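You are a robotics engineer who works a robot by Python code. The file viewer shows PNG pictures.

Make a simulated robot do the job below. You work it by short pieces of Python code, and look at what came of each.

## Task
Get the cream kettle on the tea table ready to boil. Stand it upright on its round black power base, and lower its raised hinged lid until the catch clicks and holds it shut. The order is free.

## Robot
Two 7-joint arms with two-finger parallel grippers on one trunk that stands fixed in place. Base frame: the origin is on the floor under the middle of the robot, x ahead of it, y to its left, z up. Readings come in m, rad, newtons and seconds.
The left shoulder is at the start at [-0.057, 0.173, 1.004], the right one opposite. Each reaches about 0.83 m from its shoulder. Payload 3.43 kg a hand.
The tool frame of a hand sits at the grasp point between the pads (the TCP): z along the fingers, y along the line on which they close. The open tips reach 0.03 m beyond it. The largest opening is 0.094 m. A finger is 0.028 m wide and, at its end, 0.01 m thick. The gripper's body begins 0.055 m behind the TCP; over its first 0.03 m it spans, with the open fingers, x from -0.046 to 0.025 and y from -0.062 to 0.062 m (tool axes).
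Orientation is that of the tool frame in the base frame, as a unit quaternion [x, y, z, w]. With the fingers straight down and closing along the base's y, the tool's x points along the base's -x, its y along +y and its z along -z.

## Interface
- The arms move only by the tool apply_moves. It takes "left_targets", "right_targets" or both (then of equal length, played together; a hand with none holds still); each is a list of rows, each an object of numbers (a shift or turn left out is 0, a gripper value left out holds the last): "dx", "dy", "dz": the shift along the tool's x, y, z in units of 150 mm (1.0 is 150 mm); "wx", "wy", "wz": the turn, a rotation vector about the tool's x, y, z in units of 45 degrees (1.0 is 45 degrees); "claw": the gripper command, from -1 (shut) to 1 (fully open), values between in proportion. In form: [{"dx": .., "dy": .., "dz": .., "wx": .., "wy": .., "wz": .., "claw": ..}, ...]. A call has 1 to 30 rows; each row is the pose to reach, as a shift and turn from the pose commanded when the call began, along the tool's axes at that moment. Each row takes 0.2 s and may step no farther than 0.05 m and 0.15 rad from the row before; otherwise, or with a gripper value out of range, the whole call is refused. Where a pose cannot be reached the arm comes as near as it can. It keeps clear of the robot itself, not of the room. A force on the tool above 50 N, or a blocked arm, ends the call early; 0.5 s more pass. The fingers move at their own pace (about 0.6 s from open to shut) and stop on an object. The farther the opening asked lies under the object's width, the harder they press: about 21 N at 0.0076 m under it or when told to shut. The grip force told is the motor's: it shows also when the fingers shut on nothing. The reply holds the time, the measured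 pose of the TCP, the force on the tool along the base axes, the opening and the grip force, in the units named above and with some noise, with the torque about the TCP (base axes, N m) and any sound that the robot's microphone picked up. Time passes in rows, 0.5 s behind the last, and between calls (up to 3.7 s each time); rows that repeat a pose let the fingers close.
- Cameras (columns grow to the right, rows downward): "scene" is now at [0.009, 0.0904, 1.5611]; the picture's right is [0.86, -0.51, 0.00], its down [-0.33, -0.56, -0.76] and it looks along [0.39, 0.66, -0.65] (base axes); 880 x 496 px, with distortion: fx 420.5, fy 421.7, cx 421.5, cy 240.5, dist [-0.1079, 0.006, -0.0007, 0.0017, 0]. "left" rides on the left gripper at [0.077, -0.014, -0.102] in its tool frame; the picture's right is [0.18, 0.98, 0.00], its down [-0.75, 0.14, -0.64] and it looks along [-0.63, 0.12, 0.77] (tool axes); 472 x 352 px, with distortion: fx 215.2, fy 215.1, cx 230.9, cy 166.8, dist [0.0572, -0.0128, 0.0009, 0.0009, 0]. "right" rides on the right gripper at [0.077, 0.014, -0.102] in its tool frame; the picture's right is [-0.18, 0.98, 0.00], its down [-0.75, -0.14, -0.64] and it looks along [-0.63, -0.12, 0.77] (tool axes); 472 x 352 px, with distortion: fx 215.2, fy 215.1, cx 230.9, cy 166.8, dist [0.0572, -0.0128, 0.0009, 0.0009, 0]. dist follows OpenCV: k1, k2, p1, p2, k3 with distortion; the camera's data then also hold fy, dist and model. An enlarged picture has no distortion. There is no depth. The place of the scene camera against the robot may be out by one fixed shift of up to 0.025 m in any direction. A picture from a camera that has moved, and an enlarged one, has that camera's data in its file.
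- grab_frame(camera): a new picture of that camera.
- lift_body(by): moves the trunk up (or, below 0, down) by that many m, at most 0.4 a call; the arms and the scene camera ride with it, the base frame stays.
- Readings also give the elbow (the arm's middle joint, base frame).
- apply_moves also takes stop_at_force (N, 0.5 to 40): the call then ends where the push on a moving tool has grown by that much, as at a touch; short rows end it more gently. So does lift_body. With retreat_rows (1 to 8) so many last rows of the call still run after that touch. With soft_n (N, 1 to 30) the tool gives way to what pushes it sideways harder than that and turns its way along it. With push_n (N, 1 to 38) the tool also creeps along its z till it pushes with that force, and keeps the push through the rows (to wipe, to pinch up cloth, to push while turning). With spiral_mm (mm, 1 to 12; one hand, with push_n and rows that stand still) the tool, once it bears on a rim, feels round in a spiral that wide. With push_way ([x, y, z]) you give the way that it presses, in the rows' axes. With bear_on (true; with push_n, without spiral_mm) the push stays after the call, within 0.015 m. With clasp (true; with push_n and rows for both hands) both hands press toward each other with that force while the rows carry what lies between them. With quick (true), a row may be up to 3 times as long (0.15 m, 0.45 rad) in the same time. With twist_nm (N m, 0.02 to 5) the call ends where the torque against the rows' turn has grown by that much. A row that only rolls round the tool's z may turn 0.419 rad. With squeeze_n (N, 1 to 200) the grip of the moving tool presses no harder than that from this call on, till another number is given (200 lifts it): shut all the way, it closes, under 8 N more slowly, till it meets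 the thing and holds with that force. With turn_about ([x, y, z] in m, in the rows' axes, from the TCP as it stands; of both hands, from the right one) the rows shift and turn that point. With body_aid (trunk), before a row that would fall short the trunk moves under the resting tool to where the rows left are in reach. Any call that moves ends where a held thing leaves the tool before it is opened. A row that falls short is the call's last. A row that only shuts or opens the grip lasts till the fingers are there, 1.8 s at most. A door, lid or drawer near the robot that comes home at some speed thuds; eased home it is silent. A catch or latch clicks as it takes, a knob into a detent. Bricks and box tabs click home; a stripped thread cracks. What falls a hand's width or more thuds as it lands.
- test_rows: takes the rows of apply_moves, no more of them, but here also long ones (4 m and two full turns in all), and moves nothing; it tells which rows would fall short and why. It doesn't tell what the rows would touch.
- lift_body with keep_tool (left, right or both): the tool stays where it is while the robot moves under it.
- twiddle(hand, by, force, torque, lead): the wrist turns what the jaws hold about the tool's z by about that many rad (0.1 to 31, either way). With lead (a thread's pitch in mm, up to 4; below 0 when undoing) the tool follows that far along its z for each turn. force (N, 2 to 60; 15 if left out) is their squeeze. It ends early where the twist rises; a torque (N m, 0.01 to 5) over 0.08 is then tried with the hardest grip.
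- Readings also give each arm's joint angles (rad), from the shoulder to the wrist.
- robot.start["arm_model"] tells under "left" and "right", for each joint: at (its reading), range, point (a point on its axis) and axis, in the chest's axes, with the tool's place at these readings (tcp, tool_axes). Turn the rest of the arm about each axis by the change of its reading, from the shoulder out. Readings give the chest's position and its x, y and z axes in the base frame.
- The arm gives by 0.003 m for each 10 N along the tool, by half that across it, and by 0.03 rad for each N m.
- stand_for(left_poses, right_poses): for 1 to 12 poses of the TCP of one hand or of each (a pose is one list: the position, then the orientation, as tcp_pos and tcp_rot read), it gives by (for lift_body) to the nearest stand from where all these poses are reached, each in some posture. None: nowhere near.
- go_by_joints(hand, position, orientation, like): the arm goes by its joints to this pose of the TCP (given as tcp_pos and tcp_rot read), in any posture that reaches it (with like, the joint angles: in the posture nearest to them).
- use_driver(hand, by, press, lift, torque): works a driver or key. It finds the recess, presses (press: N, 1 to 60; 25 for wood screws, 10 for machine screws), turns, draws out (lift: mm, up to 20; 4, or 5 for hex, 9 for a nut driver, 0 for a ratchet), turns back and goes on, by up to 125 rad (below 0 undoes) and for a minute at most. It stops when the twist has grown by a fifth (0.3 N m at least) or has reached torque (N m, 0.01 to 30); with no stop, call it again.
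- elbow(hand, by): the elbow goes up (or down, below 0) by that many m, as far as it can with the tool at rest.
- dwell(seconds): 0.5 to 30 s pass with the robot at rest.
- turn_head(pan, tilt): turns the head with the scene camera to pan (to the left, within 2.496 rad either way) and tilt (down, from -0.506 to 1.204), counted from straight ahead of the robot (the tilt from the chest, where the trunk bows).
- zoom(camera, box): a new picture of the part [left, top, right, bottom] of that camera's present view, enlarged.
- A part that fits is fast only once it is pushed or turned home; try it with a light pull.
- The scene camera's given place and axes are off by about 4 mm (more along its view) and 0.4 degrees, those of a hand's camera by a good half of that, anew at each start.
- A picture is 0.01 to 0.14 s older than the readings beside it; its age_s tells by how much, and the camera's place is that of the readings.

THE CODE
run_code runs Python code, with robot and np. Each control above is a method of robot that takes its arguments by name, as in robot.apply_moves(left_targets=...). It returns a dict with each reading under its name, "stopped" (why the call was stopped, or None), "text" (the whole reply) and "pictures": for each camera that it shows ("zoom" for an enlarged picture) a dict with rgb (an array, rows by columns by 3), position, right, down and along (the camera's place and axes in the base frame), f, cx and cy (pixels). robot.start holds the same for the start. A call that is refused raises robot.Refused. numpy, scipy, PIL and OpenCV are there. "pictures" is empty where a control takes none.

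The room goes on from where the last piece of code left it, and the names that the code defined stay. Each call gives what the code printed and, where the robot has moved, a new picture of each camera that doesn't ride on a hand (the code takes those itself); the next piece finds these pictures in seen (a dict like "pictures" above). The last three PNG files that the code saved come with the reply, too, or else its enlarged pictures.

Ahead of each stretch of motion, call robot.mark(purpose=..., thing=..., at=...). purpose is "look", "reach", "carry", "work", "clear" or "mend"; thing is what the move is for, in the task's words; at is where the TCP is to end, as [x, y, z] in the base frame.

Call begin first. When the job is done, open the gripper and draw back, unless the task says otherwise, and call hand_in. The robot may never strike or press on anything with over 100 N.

Request:
begin()

```text
The code runs in /workdir/runs/start0.
clock: 0.0
left_tcp_pos: [0.0285, 0.4316, 1.1871]
left_tcp_rot: [0.0, 1.0, 0.0, 0.0]
left_ft_force: [0.0, -0.2, 0.4]
left_wrist_torque: [0.0, -0.01, 0.03]
left_finger_gap: 0.094
left_finger_force: 0.1
left_joint angles: [1.007, -0.555, -0.096, 1.646, -0.079, 1.672, -1.147]
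left_elbow: [-0.0898, 0.1646, 1.3246]
right_tcp_pos: [0.2962, 0.0147, 1.1866]
right_tcp_rot: [-0.001, 1.0, 0.0, 0.0]
right_ft_force: [-0.4, 1.4, 0.3]
right_wrist_torque: [-0.03, 0.02, 0.01]
right_finger_gap: 0.0941
right_finger_force: 0.1
right_joint angles: [-0.929, 0.356, -0.143, 1.157, -0.304, 1.772, 0.726]
right_elbow: [0.0786, -0.1691, 1.2978]
trunk travel left (down, up): [-0.281, 0.055]
chest position: [-0.0877, -0.0009, 1.0078]
chest axes: [[0.9898, 0.0, -0.1425], [0.0, 1.0, 0.0], [0.1425, 0.0, 0.9898]]
head pan, tilt: [1.04, 0.703]
at 0 s; pictures: scene
```

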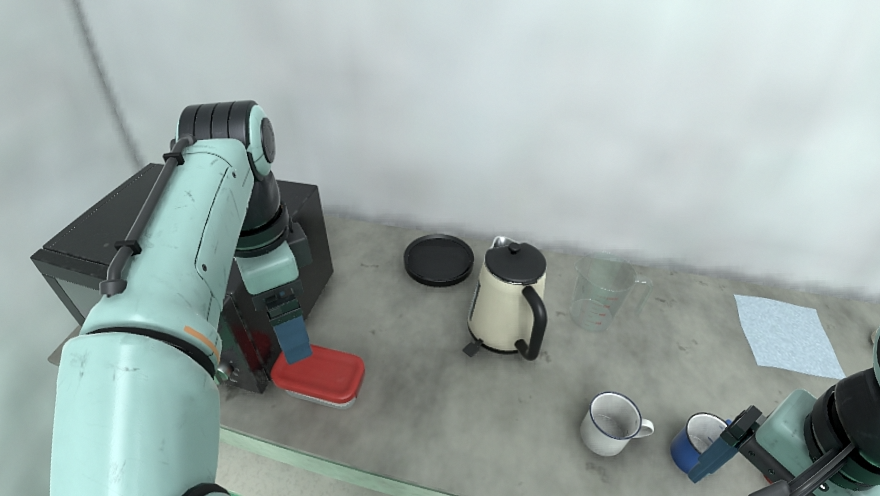

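```python
import json
from PIL import Image
print(robot.start.keys())
print(robot.start['text'])
print(robot.start['arm_model'])
p=robot.start['pictures']['scene']
print({k:v for k,v in p.items() if k!='rgb'})
z=robot.zoom(camera='scene',box=[390,210,590,380])
print(z['text']); print({k:v for k,v in z['pictures']['zoom'].items() if k!='rgb'})
Z0=z['pictures']['zoom']
Image.fromarray(Z0['rgb']).save('z0.png')
for c in ['left','right']:
    r=robot.grab_frame(camera=c); Image.fromarray(r['pictures'][c]['rgb']).save(c+'.png')
```

```text
dict_keys(['stopped', 'text', 'clock', 'left_tcp_pos', 'left_tcp_rot', 'left_ft_force', 'left_wrist_torque', 'left_finger_gap', 'left_finger_force', 'left_joint angles', 'left_elbow', 'right_tcp_pos', 'right_tcp_rot', 'right_ft_force', 'right_wrist_torque', 'right_finger_gap', 'right_finger_force', 'right_joint angles', 'right_elbow', 'trunk travel left (down, up)', 'chest position', 'chest axes', 'head pan, tilt', 'pictures', 'arm_model'])
clock: 0.0
left_tcp_pos: [0.0285, 0.4316, 1.1871]
left_tcp_rot: [0.0, 1.0, 0.0, 0.0]
left_ft_force: [0.0, -0.2, 0.4]
left_wrist_torque: [0.0, -0.01, 0.03]
left_finger_gap: 0.094
left_finger_force: 0.1
left_joint angles: [1.007, -0.555, -0.096, 1.646, -0.079, 1.672, -1.147]
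left_elbow: [-0.0898, 0.1646, 1.3246]
right_tcp_pos: [0.2962, 0.0147, 1.1866]
right_tcp_rot: [-0.001, 1.0, 0.0, 0.0]
right_ft_force: [-0.4, 1.4, 0.3]
right_wrist_torque: [-0.03, 0.02, 0.01]
right_finger_gap: 0.0941
right_finger_force: 0.1
right_joint angles: [-0.929, 0.356, -0.143, 1.157, -0.304, 1.772, 0.726]
right_elbow: [0.0786, -0.1691, 1.2978]
trunk travel left (down, up): [-0.281, 0.055]
chest position: [-0.0877, -0.0009, 1.0078]
chest axes: [[0.9898, 0.0, -0.1425], [0.0, 1.0, 0.0], [0.1425, 0.0, 0.9898]]
head pan, tilt: [1.04, 0.703]
{'left': {'at': [1.00775, -0.55501, -0.09564, 1.64585, -0.07819, 1.67168, -1.14668], 'range': [[-2.25147, 2.25147], [-1.46608, 2.05949], [-2.56563, 2.56563], [0.03491, 2.56563], [-2.86234, 2.86234], [-2.00713, 2.00713], [-3.00197, 3.00197]], 'point': [[0.03, 0.1192, -0.1485], [0.03, 0.1734, 0.0], [0.0028, 0.1611, 0.092], [-0.0475, 0.1644, 0.3148], [-0.0193, 0.2486, 0.3642], [0.0598, 0.4321, 0.3961], [0.0698, 0.4321, 0.3269]], 'axis': [[0.0, 0.3429, 0.9394], [-0.8456, 0.5015, -0.1831], [0.2813, 0.1272, -0.9512], [-0.8851, 0.4175, -0.206], [-0.3909, -0.9067, -0.1581], [-0.9021, 0.4116, -0.1299], [-0.1425, 0.0, 0.9898]], 'slides': [False, False, False, False, False, False, False], 'tcp': [0.089, 0.4321, 0.1932], 'tool_axes': [[-0.9898, 0.0, -0.1425], [0.0, 1.0, 0.0], [0.1425, 0.0, -0.9898]]}, 'right': {'at': [-0.92904, 0.35535, -0.14242, 1.15785, -0.30369, 1.77186, 0.72641], 'range': [[-2.25147, 2.25147], [-1.46608, 2.05949], [-2.56563, 2.56563], [0.03491, 2.56563], [-2.86234, 2.86234], [-2.00713, 2.00713], [-3.00197, 3.00197]], 'point': [[0.03, -0.1192, -0.1485], [0.03, -0.1734, 0.0], [0.0501, -0.1792, 0.0944], [0.1209, -0.1665, 0.3113], [0.1845, -0.117, 0.3732], [0.3255, 0.0147, 0.4343], [0.3354, 0.0147, 0.365]], 'axis': [[0.0, 0.3429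, -0.9394], [-0.801, 0.5623, 0.2053], [0.2083, -0.0597, 0.9763], [-0.7132, 0.6737, 0.1933], [0.6966, 0.6507, 0.3022], [-0.6573, 0.7476, -0.0946], [0.1425, 0.0, -0.9898]], 'slides': [False, False, False, False, False, False, False], 'tcp': [0.3547, 0.0147, 0.2314], 'tool_axes': [[-0.9898, 0.0001, -0.1425], [0.0001, 1.0, 0.0], [0.1425, 0.0, -0.9898]]}}
{'position': array([0.009 , 0.0904, 1.5611]), 'right': array([ 0.8623, -0.5064,  0.    ]), 'down': array([-0.3276, -0.5579, -0.7625]), 'along': array([ 0.3861,  0.6575, -0.647 ]), 'f': 420.5, 'cx': 421.5, 'cy': 240.5, 'fy': 421.7, 'dist': array([-0.1079,  0.006 , -0.0007,  0.0017,  0.    ]), 'model': 'radial', 'age_s': 0.036}
2.85 times; it has an f, cx and cy of its own
{'position': array([0.009 , 0.0904, 1.5611]), 'right': array([ 0.8623, -0.5064,  0.    ]), 'down': array([-0.3276, -0.5579, -0.7625]), 'along': array([ 0.3861,  0.6575, -0.647 ]), 'f': 1199.6, 'cx': 238.2, 'cy': 88.1, 'age_s': 0.036}
at 0 s; pictures: z0.png, left.png, right.png
```

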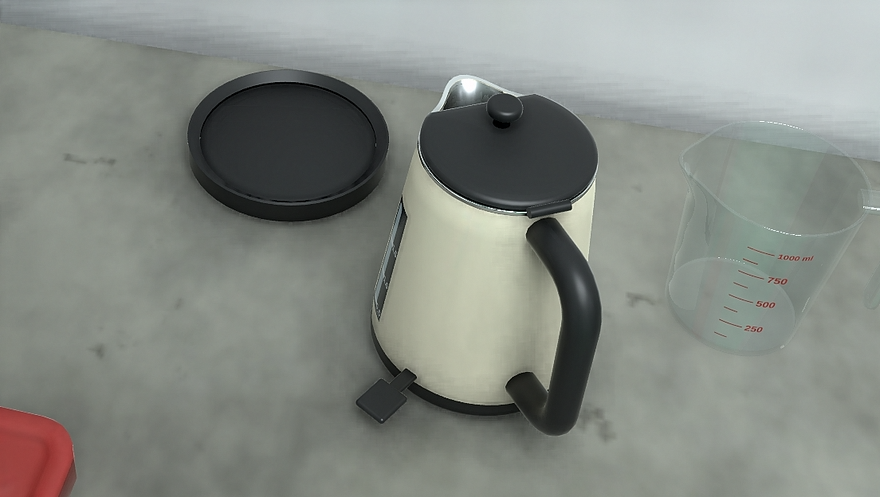

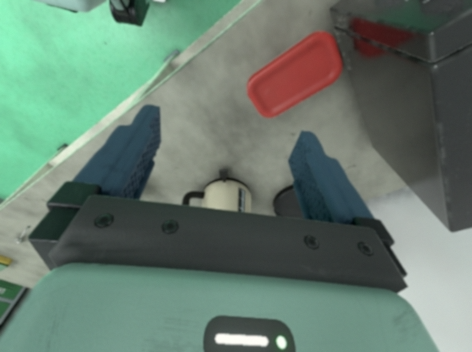

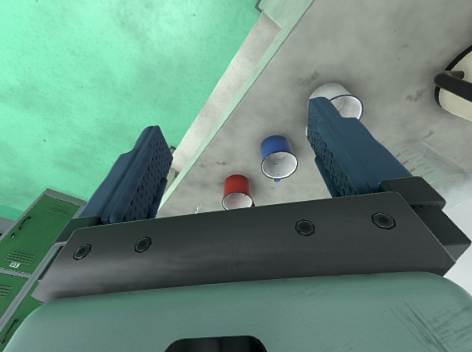

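```python
def zm(box,name,cam='scene'):
    z=robot.zoom(camera=cam,box=box); p=z['pictures']['zoom']; Image.fromarray(p['rgb']).save(name+'.png'); print(name,z['text'],{k:v for k,v in p.items() if k in('f','cx','cy')}, p['rgb'].shape); return p
Z1=zm([450,222,590,302],'z1')
Z2=zm([370,222,510,302],'z2')
Z3=zm([440,290,580,370],'z3')
```

```text
z1 6.12 times; it has an f, cx and cy of its own {'f': 2572.6, 'cx': -172.6, 'cy': 114.3} (497, 880, 3)
z2 6.20 times; it has an f, cx and cy of its own {'f': 2608.5, 'cx': 324.2, 'cy': 114.5} (497, 880, 3)
z3 5.99 times; it has an f, cx and cy of its own {'f': 2517.1, 'cx': -101.7, 'cy': -296.4} (497, 880, 3)
at 0 s; pictures: z1.png, z2.png, z3.png
```

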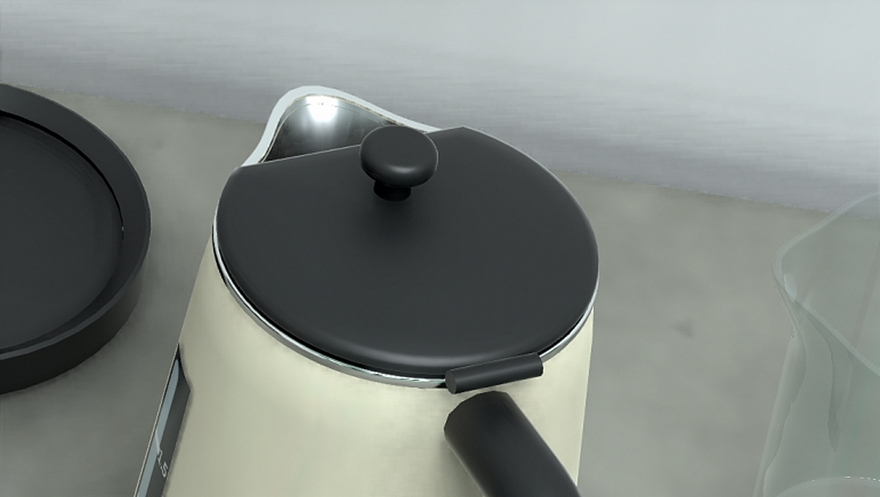

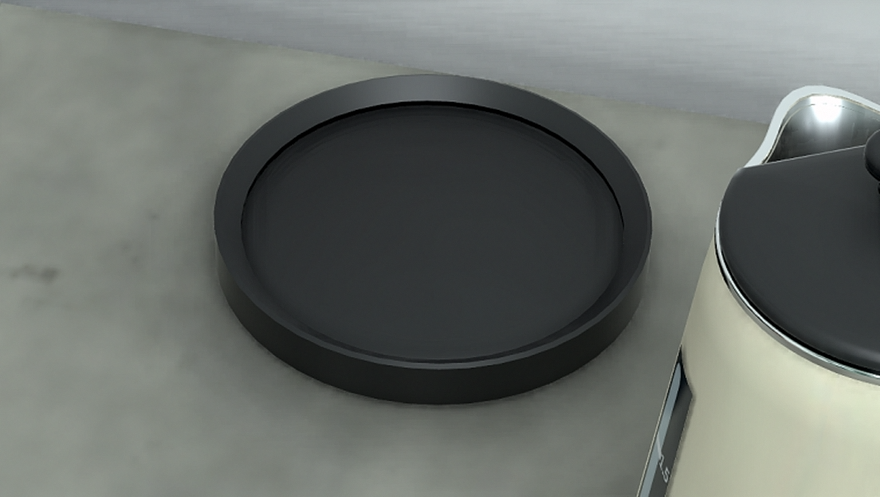

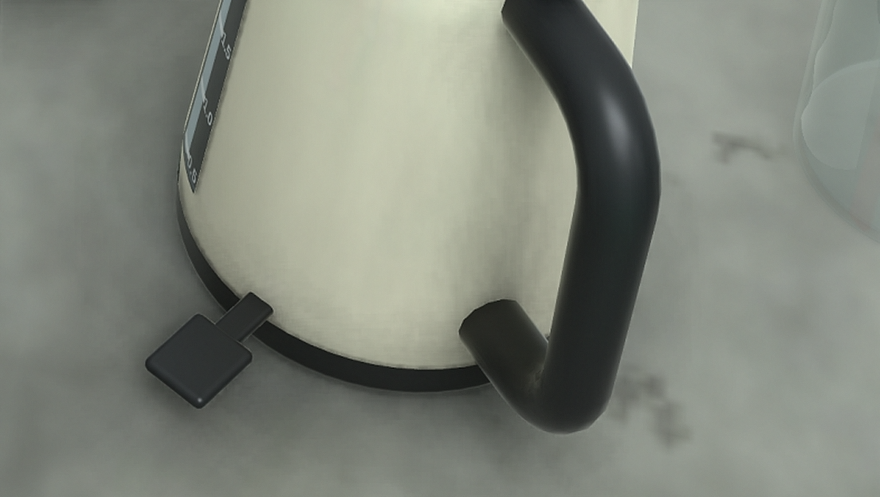

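```python
ZL1=zm([170,145,330,235],'zl1','left')
ZR1=zm([372,30,472,130],'zr1','right')
ZL2=zm([230,10,380,125],'zl2','left')
```

```text
zl1 2.98 times; it has an f, cx and cy of its own {'f': 641.2, 'cx': 180.5, 'cy': 106.8} (351, 472, 3)
zr1 3.62 times; it has an f, cx and cy of its own {'f': 779.2, 'cx': -409.6, 'cy': 478.4} (351, 472, 3)
zl2 3.12 times; it has an f, cx and cy of its own {'f': 672.0, 'cx': 10.7, 'cy': 478.4} (351, 472, 3)
at 0 s; pictures: zl1.png, zr1.png, zl2.png
```

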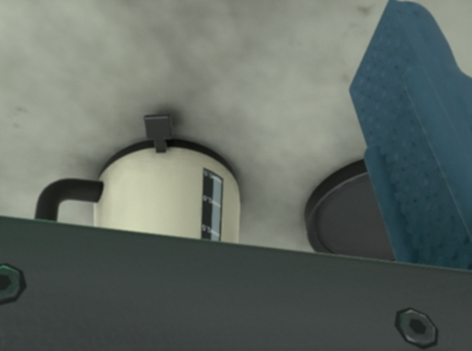

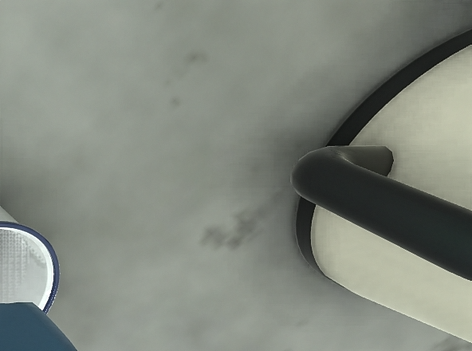

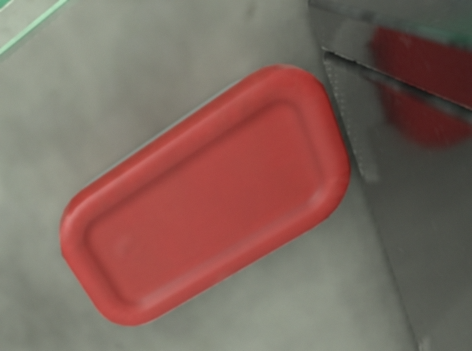

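```python
import cv2
from scipy.spatial.transform import Rotation as Rot
from scipy.optimize import least_squares
def ray(p,u,v):
    if 'dist' in p:
        K=np.array([[p['f'],0,p['cx']],[0,p.get('fy',p['f']),p['cy']],[0,0,1]])
        x,y=cv2.undistortPoints(np.array([[[u,v]]],float),K,np.array(p['dist'],float))[0,0]
    else:
        x,y=(u-p['cx'])/p['f'],(v-p['cy'])/p['f']
    d=x*np.array(p['right'])+y*np.array(p['down'])+np.array(p['along'])
    return np.array(p['position'],float),d/np.linalg.norm(d)
def proj(p,X,sh=np.zeros(3)):
    X=np.atleast_2d(X)-np.array(p['position'])-sh
    c=np.stack([X@p['right'],X@p['down'],X@p['along']],1)
    if 'dist' in p:
        K=np.array([[p['f'],0,p['cx']],[0,p.get('fy',p['f']),p['cy']],[0,0,1]])
        return cv2.projectPoints(c,np.zeros(3),np.zeros(3),K,np.array(p['dist'],float))[0][:,0]
    return np.stack([p['f']*c[:,0]/c[:,2]+p['cx'],p['f']*c[:,1]/c[:,2]+p['cy']],1)
def tri(*rs):
    A=np.zeros((3,3));b=np.zeros(3)
    for o,d in rs:
        M=np.eye(3)-np.outer(d,d);A+=M;b+=M@o
    X=np.linalg.solve(A,b)
    return X,[np.linalg.norm(np.cross(X-o,d)) for o,d in rs]
def onz(p,u,v,z,sh=np.zeros(3)):
    o,d=ray(p,u,v);o=o+sh;return o+d*(z-o[2])/d[2]
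np.set_printoptions(precision=4,suppress=True)
print('lever',tri(ray(Z3,199,358),ray(ZL1,158,126)))
print('stain',tri(ray(Z3,650,410),ray(ZR1,228,232)))
print('hlow',tri(ray(Z3,487,322),ray(ZR1,391,162),ray(ZL1,101,190)))
print('hlow LR',tri(ray(ZR1,391,162),ray(ZL1,101,190)))
Z4=zm([240,270,380,380],'z4')
Z5=zm([660,390,800,490],'z5')
Z6=zm([520,320,680,470],'z6')
```

```text
lever (array([0.3508, 0.4731, 0.841 ]), [np.float64(0.0027033319855057536), np.float64(0.0027033319855056747)])
stain (array([0.4964, 0.3996, 0.7991]), [np.float64(0.0007519107219533845), np.float64(0.0007519107219536011)])
hlow (array([0.4372, 0.4299, 0.8532]), [np.float64(0.0021338855008484984), np.float64(0.002244066006726192), np.float64(0.004361178965120424)])
hlow LR (array([0.4361, 0.4292, 0.853 ]), [np.float64(0.0032909361721521215), np.float64(0.003290936172151998)])
z4 4.33 times; it has an f, cx and cy of its own {'f': 1820.3, 'cx': 937.8, 'cy': -127.6} (497, 880, 3)
z5 3.59 times; it has an f, cx and cy of its own {'f': 1508.7, 'cx': -813.2, 'cy': -563.8} (497, 880, 3)
z6 2.94 times; it has an f, cx and cy of its own {'f': 1236.9, 'cx': -118.8, 'cy': -235.6} (497, 880, 3)
at 0 s; pictures: z4.png, z5.png, z6.png
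```

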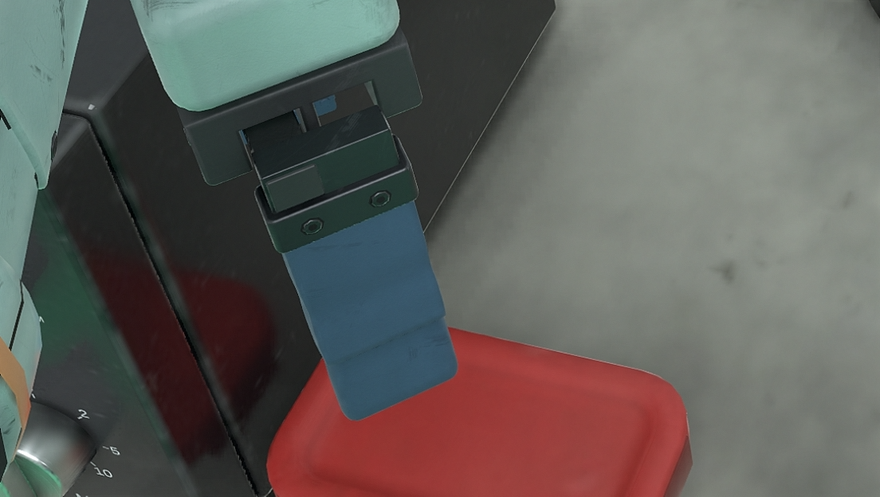

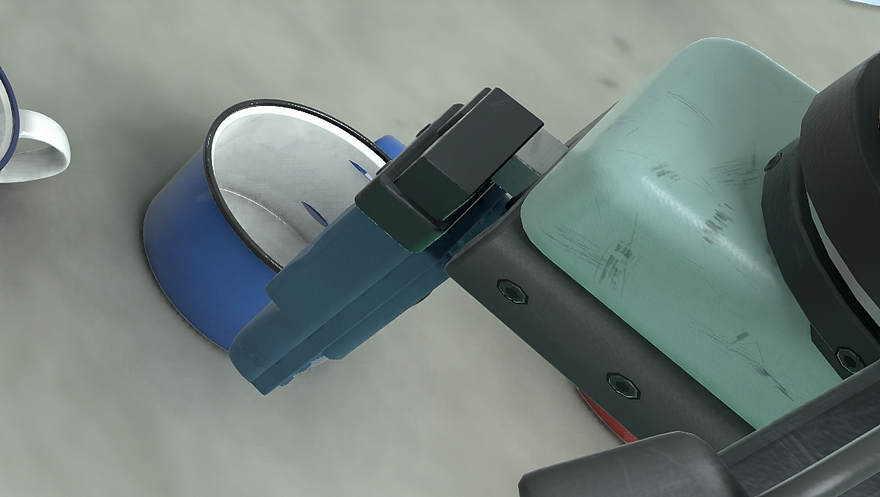

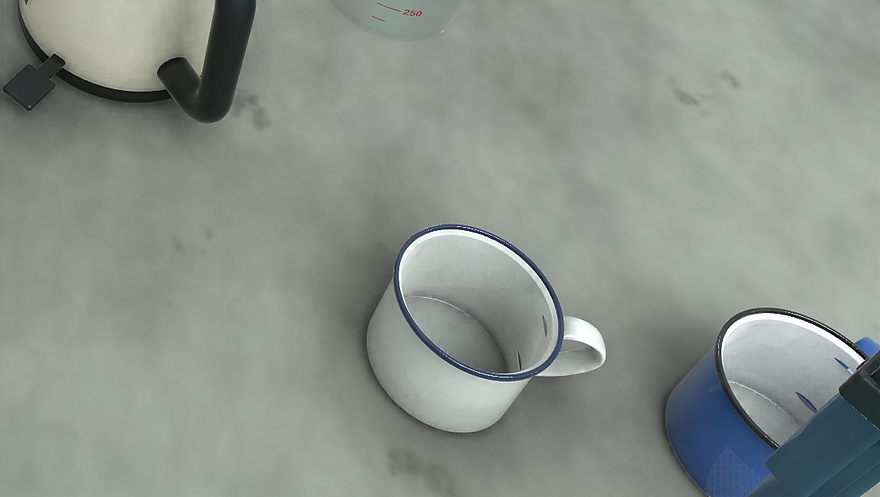

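```python
L=np.array([0.0285,0.4316,1.1871]);Rr=np.array([0.2962,0.0147,1.1866])
print(proj(Z4,L+[[0,-0.057,-0.03],[-0.014,-0.057,-0.03],[0.014,-0.057,-0.03],[0,-0.047,-0.03]]))
print(proj(Z5,Rr+[[-0.014,0.057,-0.03],[-0.014,0.047,-0.03],[0.014,0.057,-0.03],[0.014,0.047,-0.03]]))
print('stain2',tri(ray(Z6,209,234),ray(ZR1,175,102)))
print('stain3',tri(ray(Z6,178,243),ray(ZR1,195,58)))
print('stain4',tri(ray(Z6,169,303),ray(ZR1,158,6)))
print('stain1a',tri(ray(Z6,261,121),ray(ZR1,212,236)))
ZL3=zm([130,60,290,180],'zl3','left')
ZR2=zm([290,0,450,120],'zr2','right')
Z7=zm([320,270,620,496],'z7')
```

```text
[[430.1686 443.943 ]
 [375.283  469.3398]
 [483.7675 419.1415]
 [417.4503 413.8505]]
[[228.5252 411.2413]
 [270.1227 453.8107]
 [297.336  344.5764]
 [338.9411 384.6439]]
stain2 (array([0.406 , 0.3428, 0.8005]), [np.float64(0.0011895934302095517), np.float64(0.0011895934302095716)])
stain3 (array([0.3841, 0.3481, 0.7997]), [np.float64(0.0017380252494035373), np.float64(0.001738025249403761)])
stain4 (array([0.3526, 0.32  , 0.8006]), [np.float64(0.0014897836703827586), np.float64(0.0014897836703826716)])
stain1a (array([0.497 , 0.3898, 0.7996]), [np.float64(0.0006970254248440206), np.float64(0.0006970254248438231)])
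zl3 2.96 times; it has an f, cx and cy of its own {'f': 636.1, 'cx': 296.6, 'cy': 311.8} (351, 472, 3)
zr2 3.00 times; it has an f, cx and cy of its own {'f': 645.0, 'cx': -163.6, 'cy': 485.5} (351, 472, 3)
z7 2.03 times; it has an f, cx and cy of its own {'f': 854.8, 'cx': 332.7, 'cy': -60.0} (497, 880, 3)
at 0 s; pictures: zl3.png, zr2.png, z7.png
```

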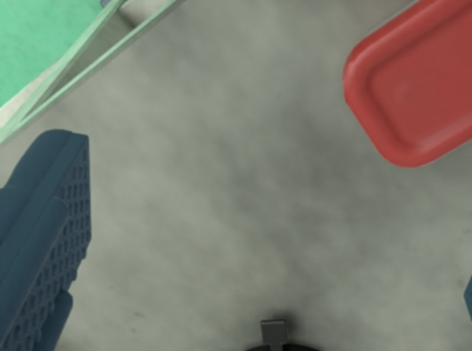

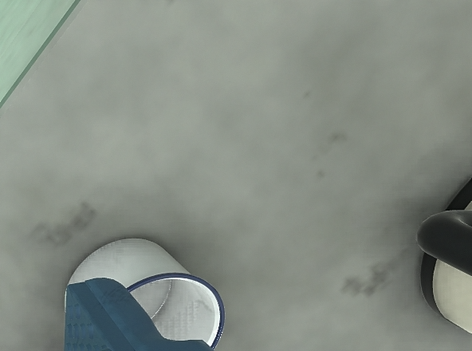

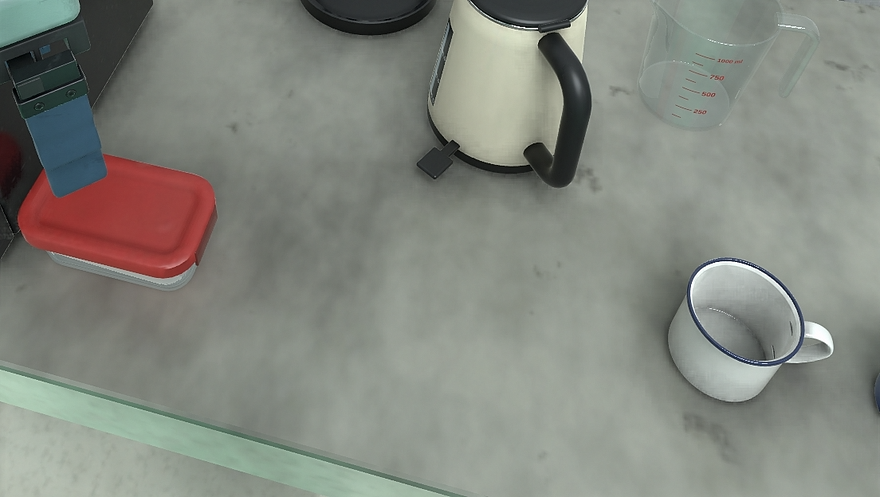

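```python
def adj(p,sh,rv):
    q=dict(p);Rm=Rot.from_rotvec(rv).as_matrix()
    q['position']=np.array(p['position'])+sh
    for k in('right','down','along'):q[k]=Rm@np.array(p[k])
    return q
known=[(Z4,(404,399),L+[0,-0.057,-0.03]),(Z5,(229,351),Rr+[-0.014,0.057,-0.03]),(Z5,(266,396),Rr+[-0.014,0.047,-0.03])]
feats={'lever':[('s',Z3,199,358),('l',ZL1,158,126),('l',ZL3,273,332)],
's1':[('s',Z6,261,121),('r',ZR1,212,236),('r',ZR2,351,285)],
's2':[('s',Z6,209,234),('r',ZR1,175,102),('r',ZR2,321,174)],
's3':[('s',Z6,178,243),('r',ZR1,195,58),('r',ZR2,338,137),('l',ZL3,136,315)],
's4':[('s',Z6,169,303),('r',ZR1,158,6),('r',ZR2,306,94),('l',ZL3,110,286)],
's5':[('s',Z6,405,461),('r',ZR2,85,214)]}
names=list(feats)
def res(x):
    cam={'s':(x[0:3],x[3:6]),'l':(x[6:9],x[9:12]),'r':(x[12:15],x[15:18])}
    r=list(x[0:3]/0.015)+list(x[3:6]/0.005)+list(x[6:9]/0.002)+list(x[9:12]/0.003)+list(x[12:15]/0.002)+list(x[15:18]/0.003)
    for p,uv,X in known:
        r+=list((proj(adj(p,*cam['s']),X)[0]-uv)/6)
    for i,n in enumerate(names):
        X=x[19+3*i:22+3*i]
        if n[0]=='s': r.append((X[2]-x[18])/0.0002)
        for c,p,u,v in feats[n]:
            r+=list((proj(adj(p,*cam[c]),X)[0]-(u,v))/2)
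    return np.array(r)
x0=np.concatenate([np.zeros(18),[0.8]]+[tri(*[ray(p,u,v) for c,p,u,v in feats[n]])[0] for n in names])
s=least_squares(res,x0);x=s.x
sd=np.sqrt(np.diag(np.linalg.inv(s.jac.T@s.jac)))
print(x[:19],sd[:19]);print(x[19:].reshape(-1,3));print(s.fun)
SH,SR=x[0:3],x[3:6];ZT=x[18]
CAM={'s':(x[0:3],x[3:6]),'l':(x[6:9],x[9:12]),'r':(x[12:15],x[15:18])}
```

```text
[-0.0012 -0.0099 -0.0157  0.0093 -0.0031 -0.005  -0.0005 -0.001  -0.0003
 -0.0011  0.0009 -0.0008 -0.0006 -0.0017 -0.001  -0.0028  0.0014  0.0002
  0.8098] [0.0022 0.002  0.002  0.0037 0.0037 0.0032 0.0018 0.0018 0.0019 0.0029
 0.0026 0.0029 0.0017 0.0017 0.0018 0.0027 0.0027 0.0028 0.0045]
[[0.3557 0.47   0.831 ]
 [0.4874 0.3769 0.8098]
 [0.3989 0.3316 0.8098]
 [0.3772 0.3364 0.8098]
 [0.3468 0.3094 0.8098]
 [0.3979 0.174  0.8098]]
[-0.0806 -0.6631 -1.0434  1.8656 -0.6127 -1.0079 -0.2542 -0.4921 -0.1575
 -0.3734  0.2849 -0.2711 -0.2754 -0.8382 -0.4904 -0.9399  0.4637  0.0736
  0.4562 -0.2027 -0.5766  0.9009  0.325   0.3696  0.0221 -0.09   -0.3776
  0.1661  0.2649 -0.4116  0.0145  0.1223 -0.684  -0.2481 -0.2741 -0.2338
 -0.3029  0.0024  0.1933 -0.4835 -0.     -0.2153 -0.3423 -0.215   0.0258
  0.1504  0.2086  0.3262 -0.0463 -0.2945  0.214   0.3444 -0.3021 -0.0792
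  0.3538 -0.0768  0.1888 -0.2356  0.278   0.0352 -0.6334  0.189   0.0366
 -0.8794  0.2262 -0.4416  0.907 ]
at 0 s; pictures: none, as the robot has not moved
```

```python
from PIL import ImageDraw
def show(p,name,curves=(),pts=(),g=0.55,sc=1.6,crop=None):
    im=(255*(p['rgb']/255.)**g).astype(np.uint8)
    ox=oy=0
    if crop is not None:
        ox,oy=crop[:2];im=im[crop[1]:crop[3],crop[0]:crop[2]]
    im=Image.fromarray(im).resize((int(im.shape[1]*sc),int(im.shape[0]*sc)),Image.LANCZOS);d=ImageDraw.Draw(im)
    for c in curves:
        uv=(proj(p,c)-[ox,oy]+0.5)*sc-0.5;d.line([tuple(a) for a in uv],fill=(255,0,0),width=1)
    for X in pts:
        u,v=(proj(p,X)[0]-[ox,oy]+0.5)*sc-0.5;d.ellipse([u-3,v-3,u+3,v+3],outline=(255,255,0))
    im.save(name+'.png')
def circ(cx,cy,z,r,n=120):
    t=np.linspace(0,2*np.pi,n);return np.stack([cx+r*np.cos(t),cy+r*np.sin(t),0*t+z],1)
A0,A1,A2,A3=[adj(p,SH,SR) for p in(Z0,Z1,Z2,Z3)]
def fitc(P):
    P=np.array(P);f=lambda x:np.hypot(P[:,0]-x[0],P[:,1]-x[1])-x[2]
    s=least_squares(f,[*P[:,:2].mean(0),0.07]);return s.x,np.abs(s.fun).max()
for h in(0.02,0.025):
    print('base top',h,fitc([onz(A2,u,v,ZT+h) for u,v in[(214,217),(430,74),(652,225),(440,367),(300,105),(580,115)]]))
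print('base bottom',onz(A2,440,404,ZT),onz(A2,440,367,ZT+0.02),onz(A2,440,367,ZT+0.025))
print('kettle bottom',fitc([onz(A3,u,v,ZT) for u,v in[(177,212),(190,262),(220,307),(300,364),(360,386),(420,392),(485,385)]]))
AL1=adj(ZL1,*CAM['l']);AR1=adj(ZR1,*CAM['r'])
P=[onz(A3,u,v,ZT) for u,v in[(177,212),(190,262),(220,307),(300,364),(360,386),(420,392),(485,385)]]+[onz(AR1,u,v,ZT) for u,v in[(470,30),(400,69),(350,117),(298,205),(297,240)]]+[onz(AL1,u,v,ZT) for u,v in[(105,165),(130,145),(190,141),(225,160)]]
print(fitc(P))
c,_=fitc([onz(A2,u,v,ZT+0.022) for u,v in[(214,217),(430,74),(652,225),(440,367),(300,105),(580,115)]])
show(A2,'a2',[circ(c[0],c[1],ZT+0.022,c[2]),circ(c[0],c[1],ZT,c[2])],g=0.45)
show(A1,'a1',g=0.5)
k,_=fitc(P)
show(A0,'a0',[circ(k[0],k[1],ZT,k[2])],[[k[0],k[1],ZT+h] for h in np.arange(0,0.26,0.05)])
```

```text
base top 0.02 (array([0.4524, 0.744 , 0.0894]), np.float64(0.001084716626833071))
base top 0.025 (array([0.4493, 0.7393, 0.0888]), np.float64(0.0010771381475991881))
base bottom [0.4067 0.6668 0.8098] [0.4064 0.6674 0.8298] [0.4036 0.6633 0.8348]
kettle bottom (array([0.463 , 0.4976, 0.0777]), np.float64(0.0003580383925537306))
(array([0.4625, 0.4977, 0.0763]), np.float64(0.001820310030028735))
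at 0 s; pictures: a2.png, a1.png, a0.png
```

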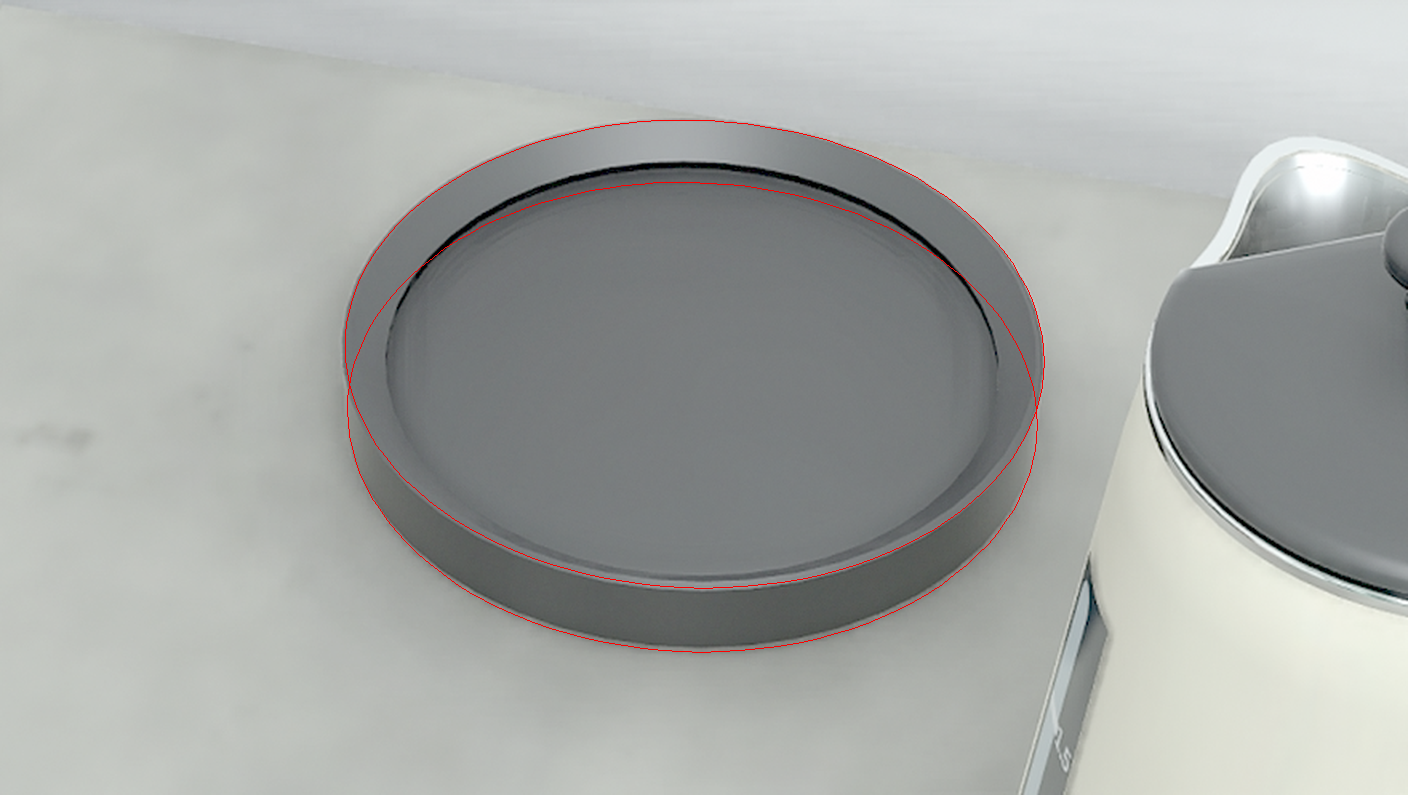

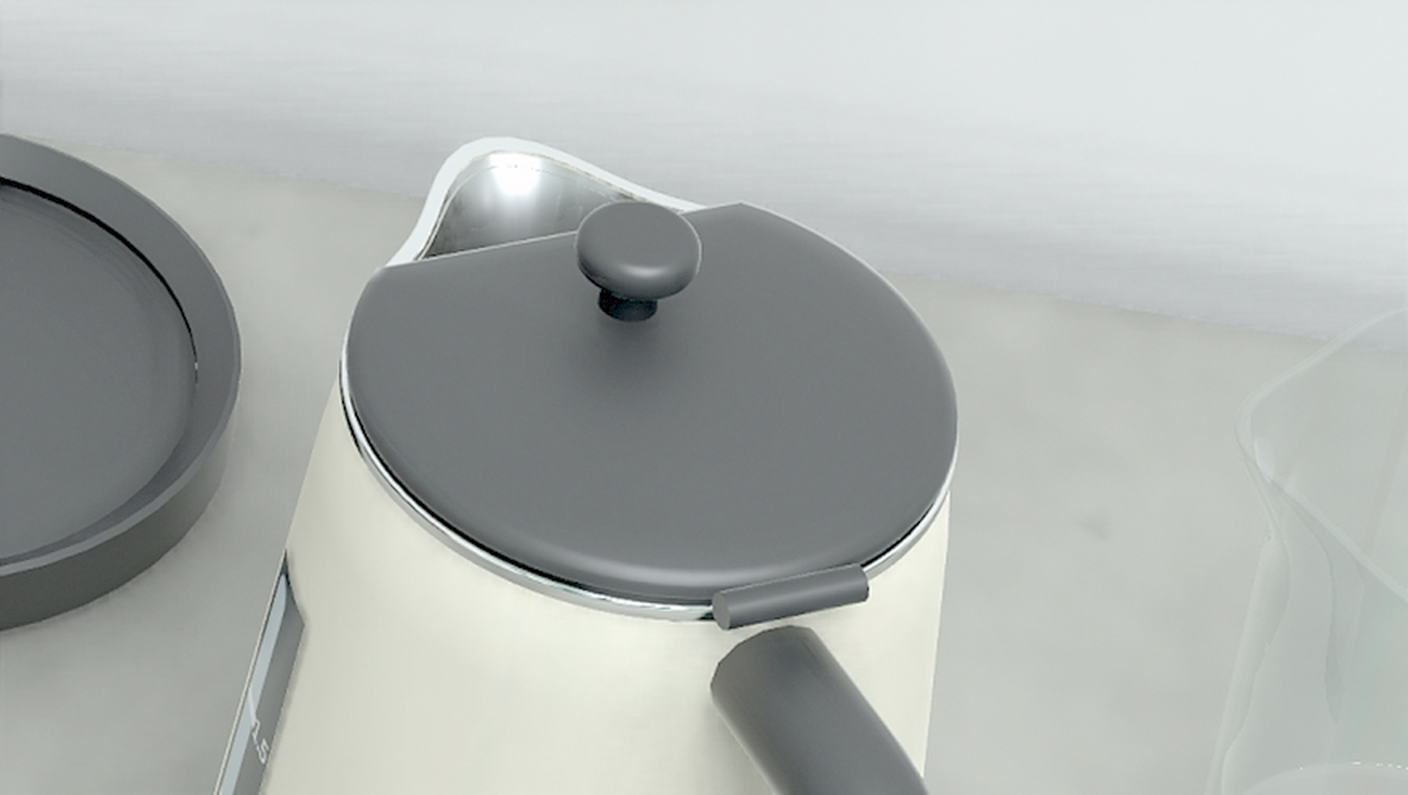

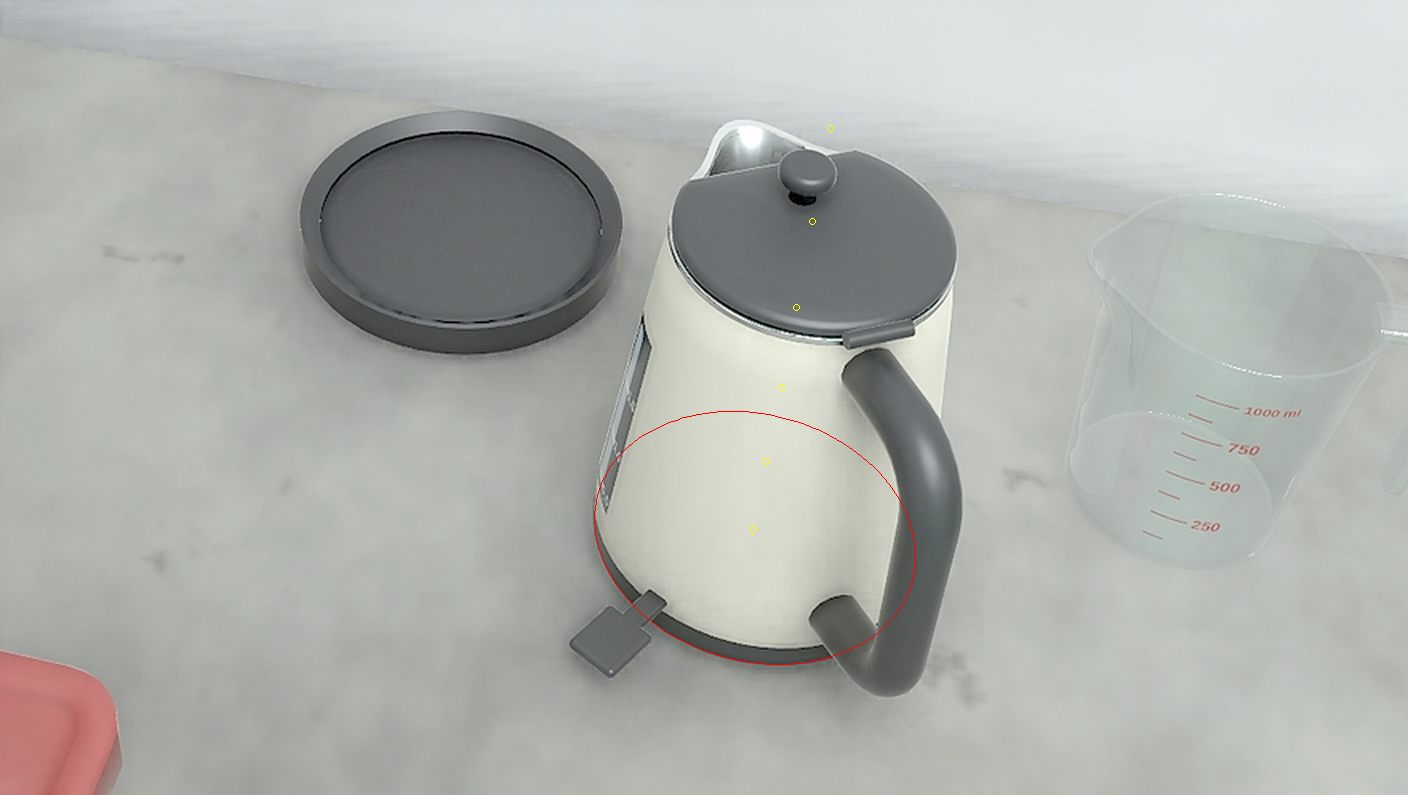

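```python
KC=np.array([0.4627,0.4977])
rim=[(340,375),(357,450),(420,527),(520,587),(620,615),(705,620),(900,558),(948,497)]
for h in(0.17,0.18,0.185,0.19):
    print(h,fitc([onz(A1,u/1.6,v/1.6,ZT+h) for u,v in rim]))
for h in (0.185,0.19):
    a=onz(A1,722/1.6,610/1.6,ZT+h);b=onz(A1,862/1.6,581/1.6,ZT+h);m=(a+b)/2
    print(a,b,np.degrees(np.arctan2(*(b-a)[1::-1])),m,np.degrees(np.arctan2(*(m[:2]-KC)[::-1])),np.linalg.norm(m[:2]-KC))
    sp=onz(A1,480/1.6,140/1.6,ZT+h);print('spout',sp,np.degrees(np.arctan2(*(sp[:2]-KC)[::-1])),np.linalg.norm(sp[:2]-KC))
hl=tri(ray(A3,487,322),ray(AR1,391,162),ray(AL1,101,190));print(hl,np.degrees(np.arctan2(*(hl[0][:2]-KC)[::-1])))
hb=tri(ray(A3,565,398),ray(AR1,320,175),ray(AL1,50,195));print(hb,np.degrees(np.arctan2(*(hb[0][:2]-KC)[::-1])),np.linalg.norm(hb[0][:2]-KC))
# handle bar as intersection of view planes
def plane(p,a,b):
    o,d1=ray(p,*a);_,d2=ray(p,*b);n=np.cross(d1,d2);n/=np.linalg.norm(n);return n,n@o
pl=[plane(A3,(618,200),(584,350)),plane(AR1,(345,189),(465,242)),plane(AL1,(49,200),(45,218))]
for z in(0.87,0.9,0.93,0.96):
    A=np.array([n[:2] for n,d in pl]);b=np.array([d-n[2]*z for n,d in pl]);X=np.linalg.lstsq(A[:2],b[:2],rcond=None)[0];X3=np.linalg.lstsq(A,b,rcond=None)[0];print(z,X,X3,np.linalg.norm(X-KC),np.degrees(np.arctan2(*(X-KC)[::-1])))
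for h in(0.010,0.012,0.015):
    print('base floor',h,fitc([onz(A2,u/1.6,v/1.6,ZT+h) for u,v in[(386,355),(680,162),(998,365),(700,576),(480,222),(900,222)]]))
```

```text
0.17 (array([0.4779, 0.5106, 0.0611]), np.float64(0.0003494959271397313))
0.18 (array([0.4696, 0.503 , 0.0601]), np.float64(0.0003433173315055965))
0.185 (array([0.4654, 0.4992, 0.0595]), np.float64(0.00034022803380319433))
0.19 (array([0.4613, 0.4954, 0.059 ]), np.float64(0.00033713873606189965))
[0.4406 0.4481 0.9948] [0.4681 0.4405 0.9948] -15.528155940420053 [0.4544 0.4443 0.9948] -98.87458525574671 0.05403605114457151
spout [0.4894 0.5801 0.9948] 72.05577754108255 0.08656803526316674
[0.4367 0.4448 0.9998] [0.464  0.4372 0.9998] -15.528155940420183 [0.4503 0.441  0.9998] -102.32903009614473 0.05803135054994968
spout [0.485  0.5755 0.9998] 74.01133497593463 0.08095219792631476
(array([0.4366, 0.4255, 0.8501]), [np.float64(0.0033617426475946737), np.float64(0.003560517974731373), np.float64(0.0023412881631216086)]) -109.87929189773146
(array([0.4281, 0.3782, 0.8695]), [np.float64(0.0008786463489851223), np.float64(0.000979943618605686), np.float64(0.0001032838784811338)]) -106.15648187683746 0.12444815215899992
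0.87 [0.4288 0.3761] [0.4302 0.3778] 0.12627193416150376 -105.57727534776063
0.9 [0.4287 0.3772] [0.4292 0.3778] 0.12516967550728791 -105.75891897665333
0.93 [0.4286 0.3784] [0.4281 0.3778] 0.12406869723840001 -105.94378828080202
0.96 [0.4285 0.3796] [0.427  0.3777] 0.12296903374585505 -106.13196599966842
base floor 0.01 (array([0.4544, 0.7469, 0.079 ]), np.float64(0.0011233481602369172))
base floor 0.012 (array([0.4531, 0.7451, 0.0788]), np.float64(0.0011202520696292073))
base floor 0.015 (array([0.4513, 0.7423, 0.0785]), np.float64(0.001115607934347923))
at 0 s; pictures: none, as the robot has not moved
```

```python
th=np.radians(74.3);U=np.array([np.cos(th),np.sin(th),0]);V=np.array([-np.sin(th),np.cos(th),0]);K0=np.array([*KC,ZT]);EZ=np.array([0,0,1.])
def onsym(p,u,v,off=0):
    o,d=ray(p,u,v);t=((K0+off*V-o)@V)/(d@V);X=o+t*d;return np.array([(X-K0)@U,X[2]-ZT])
for n,uv in dict(hinge=(792,595),knobtop=(640,240),knobmid=(638,250),knobfoot=(627,305),spout=(480,140),htop=(768,668)).items():
    print(n,onsym(A1,uv[0]/1.6,uv[1]/1.6))
for w in(0.034,0.036,0.038,0.04):print(w,onsym(A1,385/1.6,267/1.6,w),onsym(A1,742/1.6,204/1.6,-w))
for uv in[(868,372),(890,410),(915,445),(930,480),(932,515),(920,580),(905,650),(890,675),(860,655),(832,613)]:
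    print(uv,onsym(A0,uv[0]/1.6,uv[1]/1.6))
Z8=zm([470,278,610,366],'z8');A8=adj(Z8,SH,SR)
def kp(a,h,b=0):return K0+a*U+b*V+h*EZ
grid=[np.array([kp(a,h) for h in(0.03,0.19)]) for a in(-0.1245,)]+[np.array([kp(a,h) for a in(-0.06,-0.14)]) for h in(0.17,0.16,0.04)]
show(A8,'a8',grid,g=0.5)
ZL4=zm([20,90,180,270],'zl4','right')
ZL5=zm([280,80,460,230],'zl5','right')
```

```text
hinge [-0.0627  0.1957]
knobtop [0.011  0.2203]
knobmid [0.011  0.2177]
knobfoot [0.0114 0.2033]
spout [0.0802 0.1907]
htop [-0.0605  0.1742]
0.034 [0.0486 0.1897] [0.0317 0.205 ]
0.036 [0.0446 0.1934] [0.0348 0.2021]
0.038 [0.0407 0.1972] [0.0379 0.1991]
0.04 [0.0368 0.2009] [0.041  0.1962]
(868, 372) [-0.0613  0.1722]
(890, 410) [-0.0811  0.1708]
(915, 445) [-0.1015  0.1727]
(930, 480) [-0.1155  0.1681]
(932, 515) [-0.1221  0.1552]
(920, 580) [-0.1257  0.1198]
(905, 650) [-0.1286  0.0778]
(890, 675) [-0.124   0.0541]
(860, 655) [-0.1017  0.0377]
(832, 613) [-0.0756  0.033 ]
z8 5.42 times; it has an f, cx and cy of its own {'f': 2277.7, 'cx': -218.3, 'cy': -203.3} (497, 880, 3)
zl4 1.97 times; it has an f, cx and cy of its own {'f': 424.6, 'cx': 480.2, 'cy': 150.2} (351, 472, 3)
zl5 2.36 times; it has an f, cx and cy of its own {'f': 508.3, 'cx': -79.4, 'cy': 202.7} (351, 472, 3)
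at 0 s; pictures: a8.png, zl4.png, zl5.png
```

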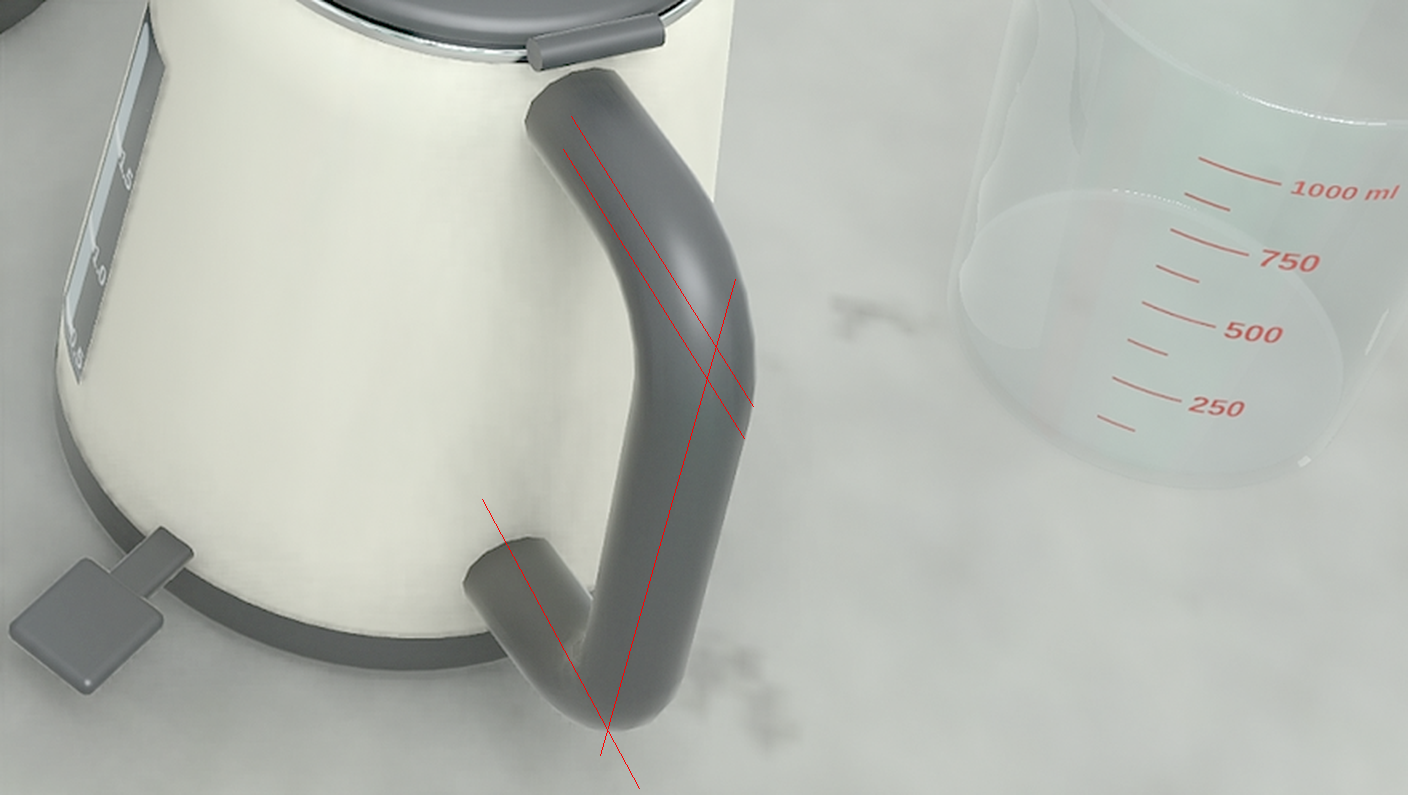

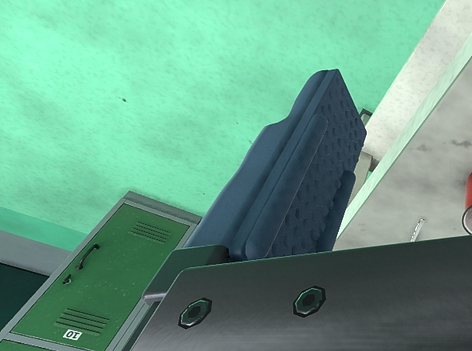

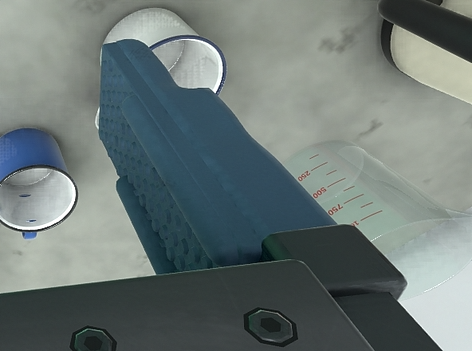

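```python
from scipy.spatial.transform import Slerp
def ori(yaw,pitch):
    y,p=np.radians([yaw,pitch]);u=np.array([np.cos(y),np.sin(y),0]);v=np.array([-np.sin(y),np.cos(y),0])
    z=np.cos(p)*u-np.sin(p)*EZ;return Rot.from_matrix(np.stack([np.cross(v,z),v,z],1))
last=robot.start
def cur():return np.array(last['left_tcp_pos']),Rot.from_quat(last['left_tcp_rot'])
def rows(poses,ref=None):
    p0,R0=ref or cur();out=[]
    for P in poses:
        d=R0.inv().apply(P[0]-p0)/0.15;w=(R0.inv()*P[1]).as_rotvec()/(np.pi/4)
        r=dict(zip(['dx','dy','dz','wx','wy','wz'],map(float,[*d,*w])))
        if len(P)>2 and P[2] is not None:r['claw']=float(P[2])
        out.append(r)
    return out
def go(poses,ref=None,**k):
    global last
    last=robot.apply_moves(left_targets=rows(poses,ref),**k);print(last['text']);return last
def ease(n):
    t=np.arange(1,n+1)/n;return 0.5-0.5*np.cos(np.pi*t)
def bez(P,s):
    P=[np.array(p,float) for p in P]
    while len(P)>1:P=[a+(b-a)*s for a,b in zip(P,P[1:])]
    return P[0]
BC=np.array([0.4518,0.743]);D=np.array([*(BC-KC),0])
G=kp(-0.092,0.145)
seq=[(np.array([0.27,0.475,1.16]),ori(42,90)),(kp(0.011,0.28),ori(74.3,90)),(kp(0.011,0.24),ori(74.3,90)),(kp(-0.13,0.23),ori(74.3,55)),(G,ori(74.3,55)),(G+0.06*EZ,ori(74.3,55)),(G+D+0.06*EZ,ori(74.3,55)),(G+D+0.012*EZ,ori(74.3,55)),(G+D+0.08*EZ-0.05*U,ori(74.3,55))]
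print(robot.test_rows(left_targets=rows(seq))['text'])
print(robot.stand_for(left_poses=[[*map(float,p),*map(float,R.as_quat())] for p,R in seq])['text'])
S=adj(robot.start['pictures']['scene'],SH,SR)
print('wall',onz(A0,0,24,ZT),onz(A0,660,127,ZT),'jug',onz(A0,730,305,ZT),'oven',onz(S,333,272,ZT),onz(S,265,393,ZT),'mug',onz(S,603,432,ZT))
```

```text
left hand would fall short: row 2, 3, 4 (row 2: joint 6 at its end (1 is at the shoulder); short by 0.101 m and 0.262 rad; another posture of the arm reaches the last pose; with body_aid the robot looks for a place from which the rows are in reach)
by: None
wall [0.3008 1.0549 0.8098] [0.7631 0.5937 0.8098] jug [0.6538 0.4135 0.8098] oven [0.2026 0.8493 0.8098] [-0.0418  0.599   0.8098] mug [0.4634 0.2049 0.8098]
at 0 s; pictures: scene
```

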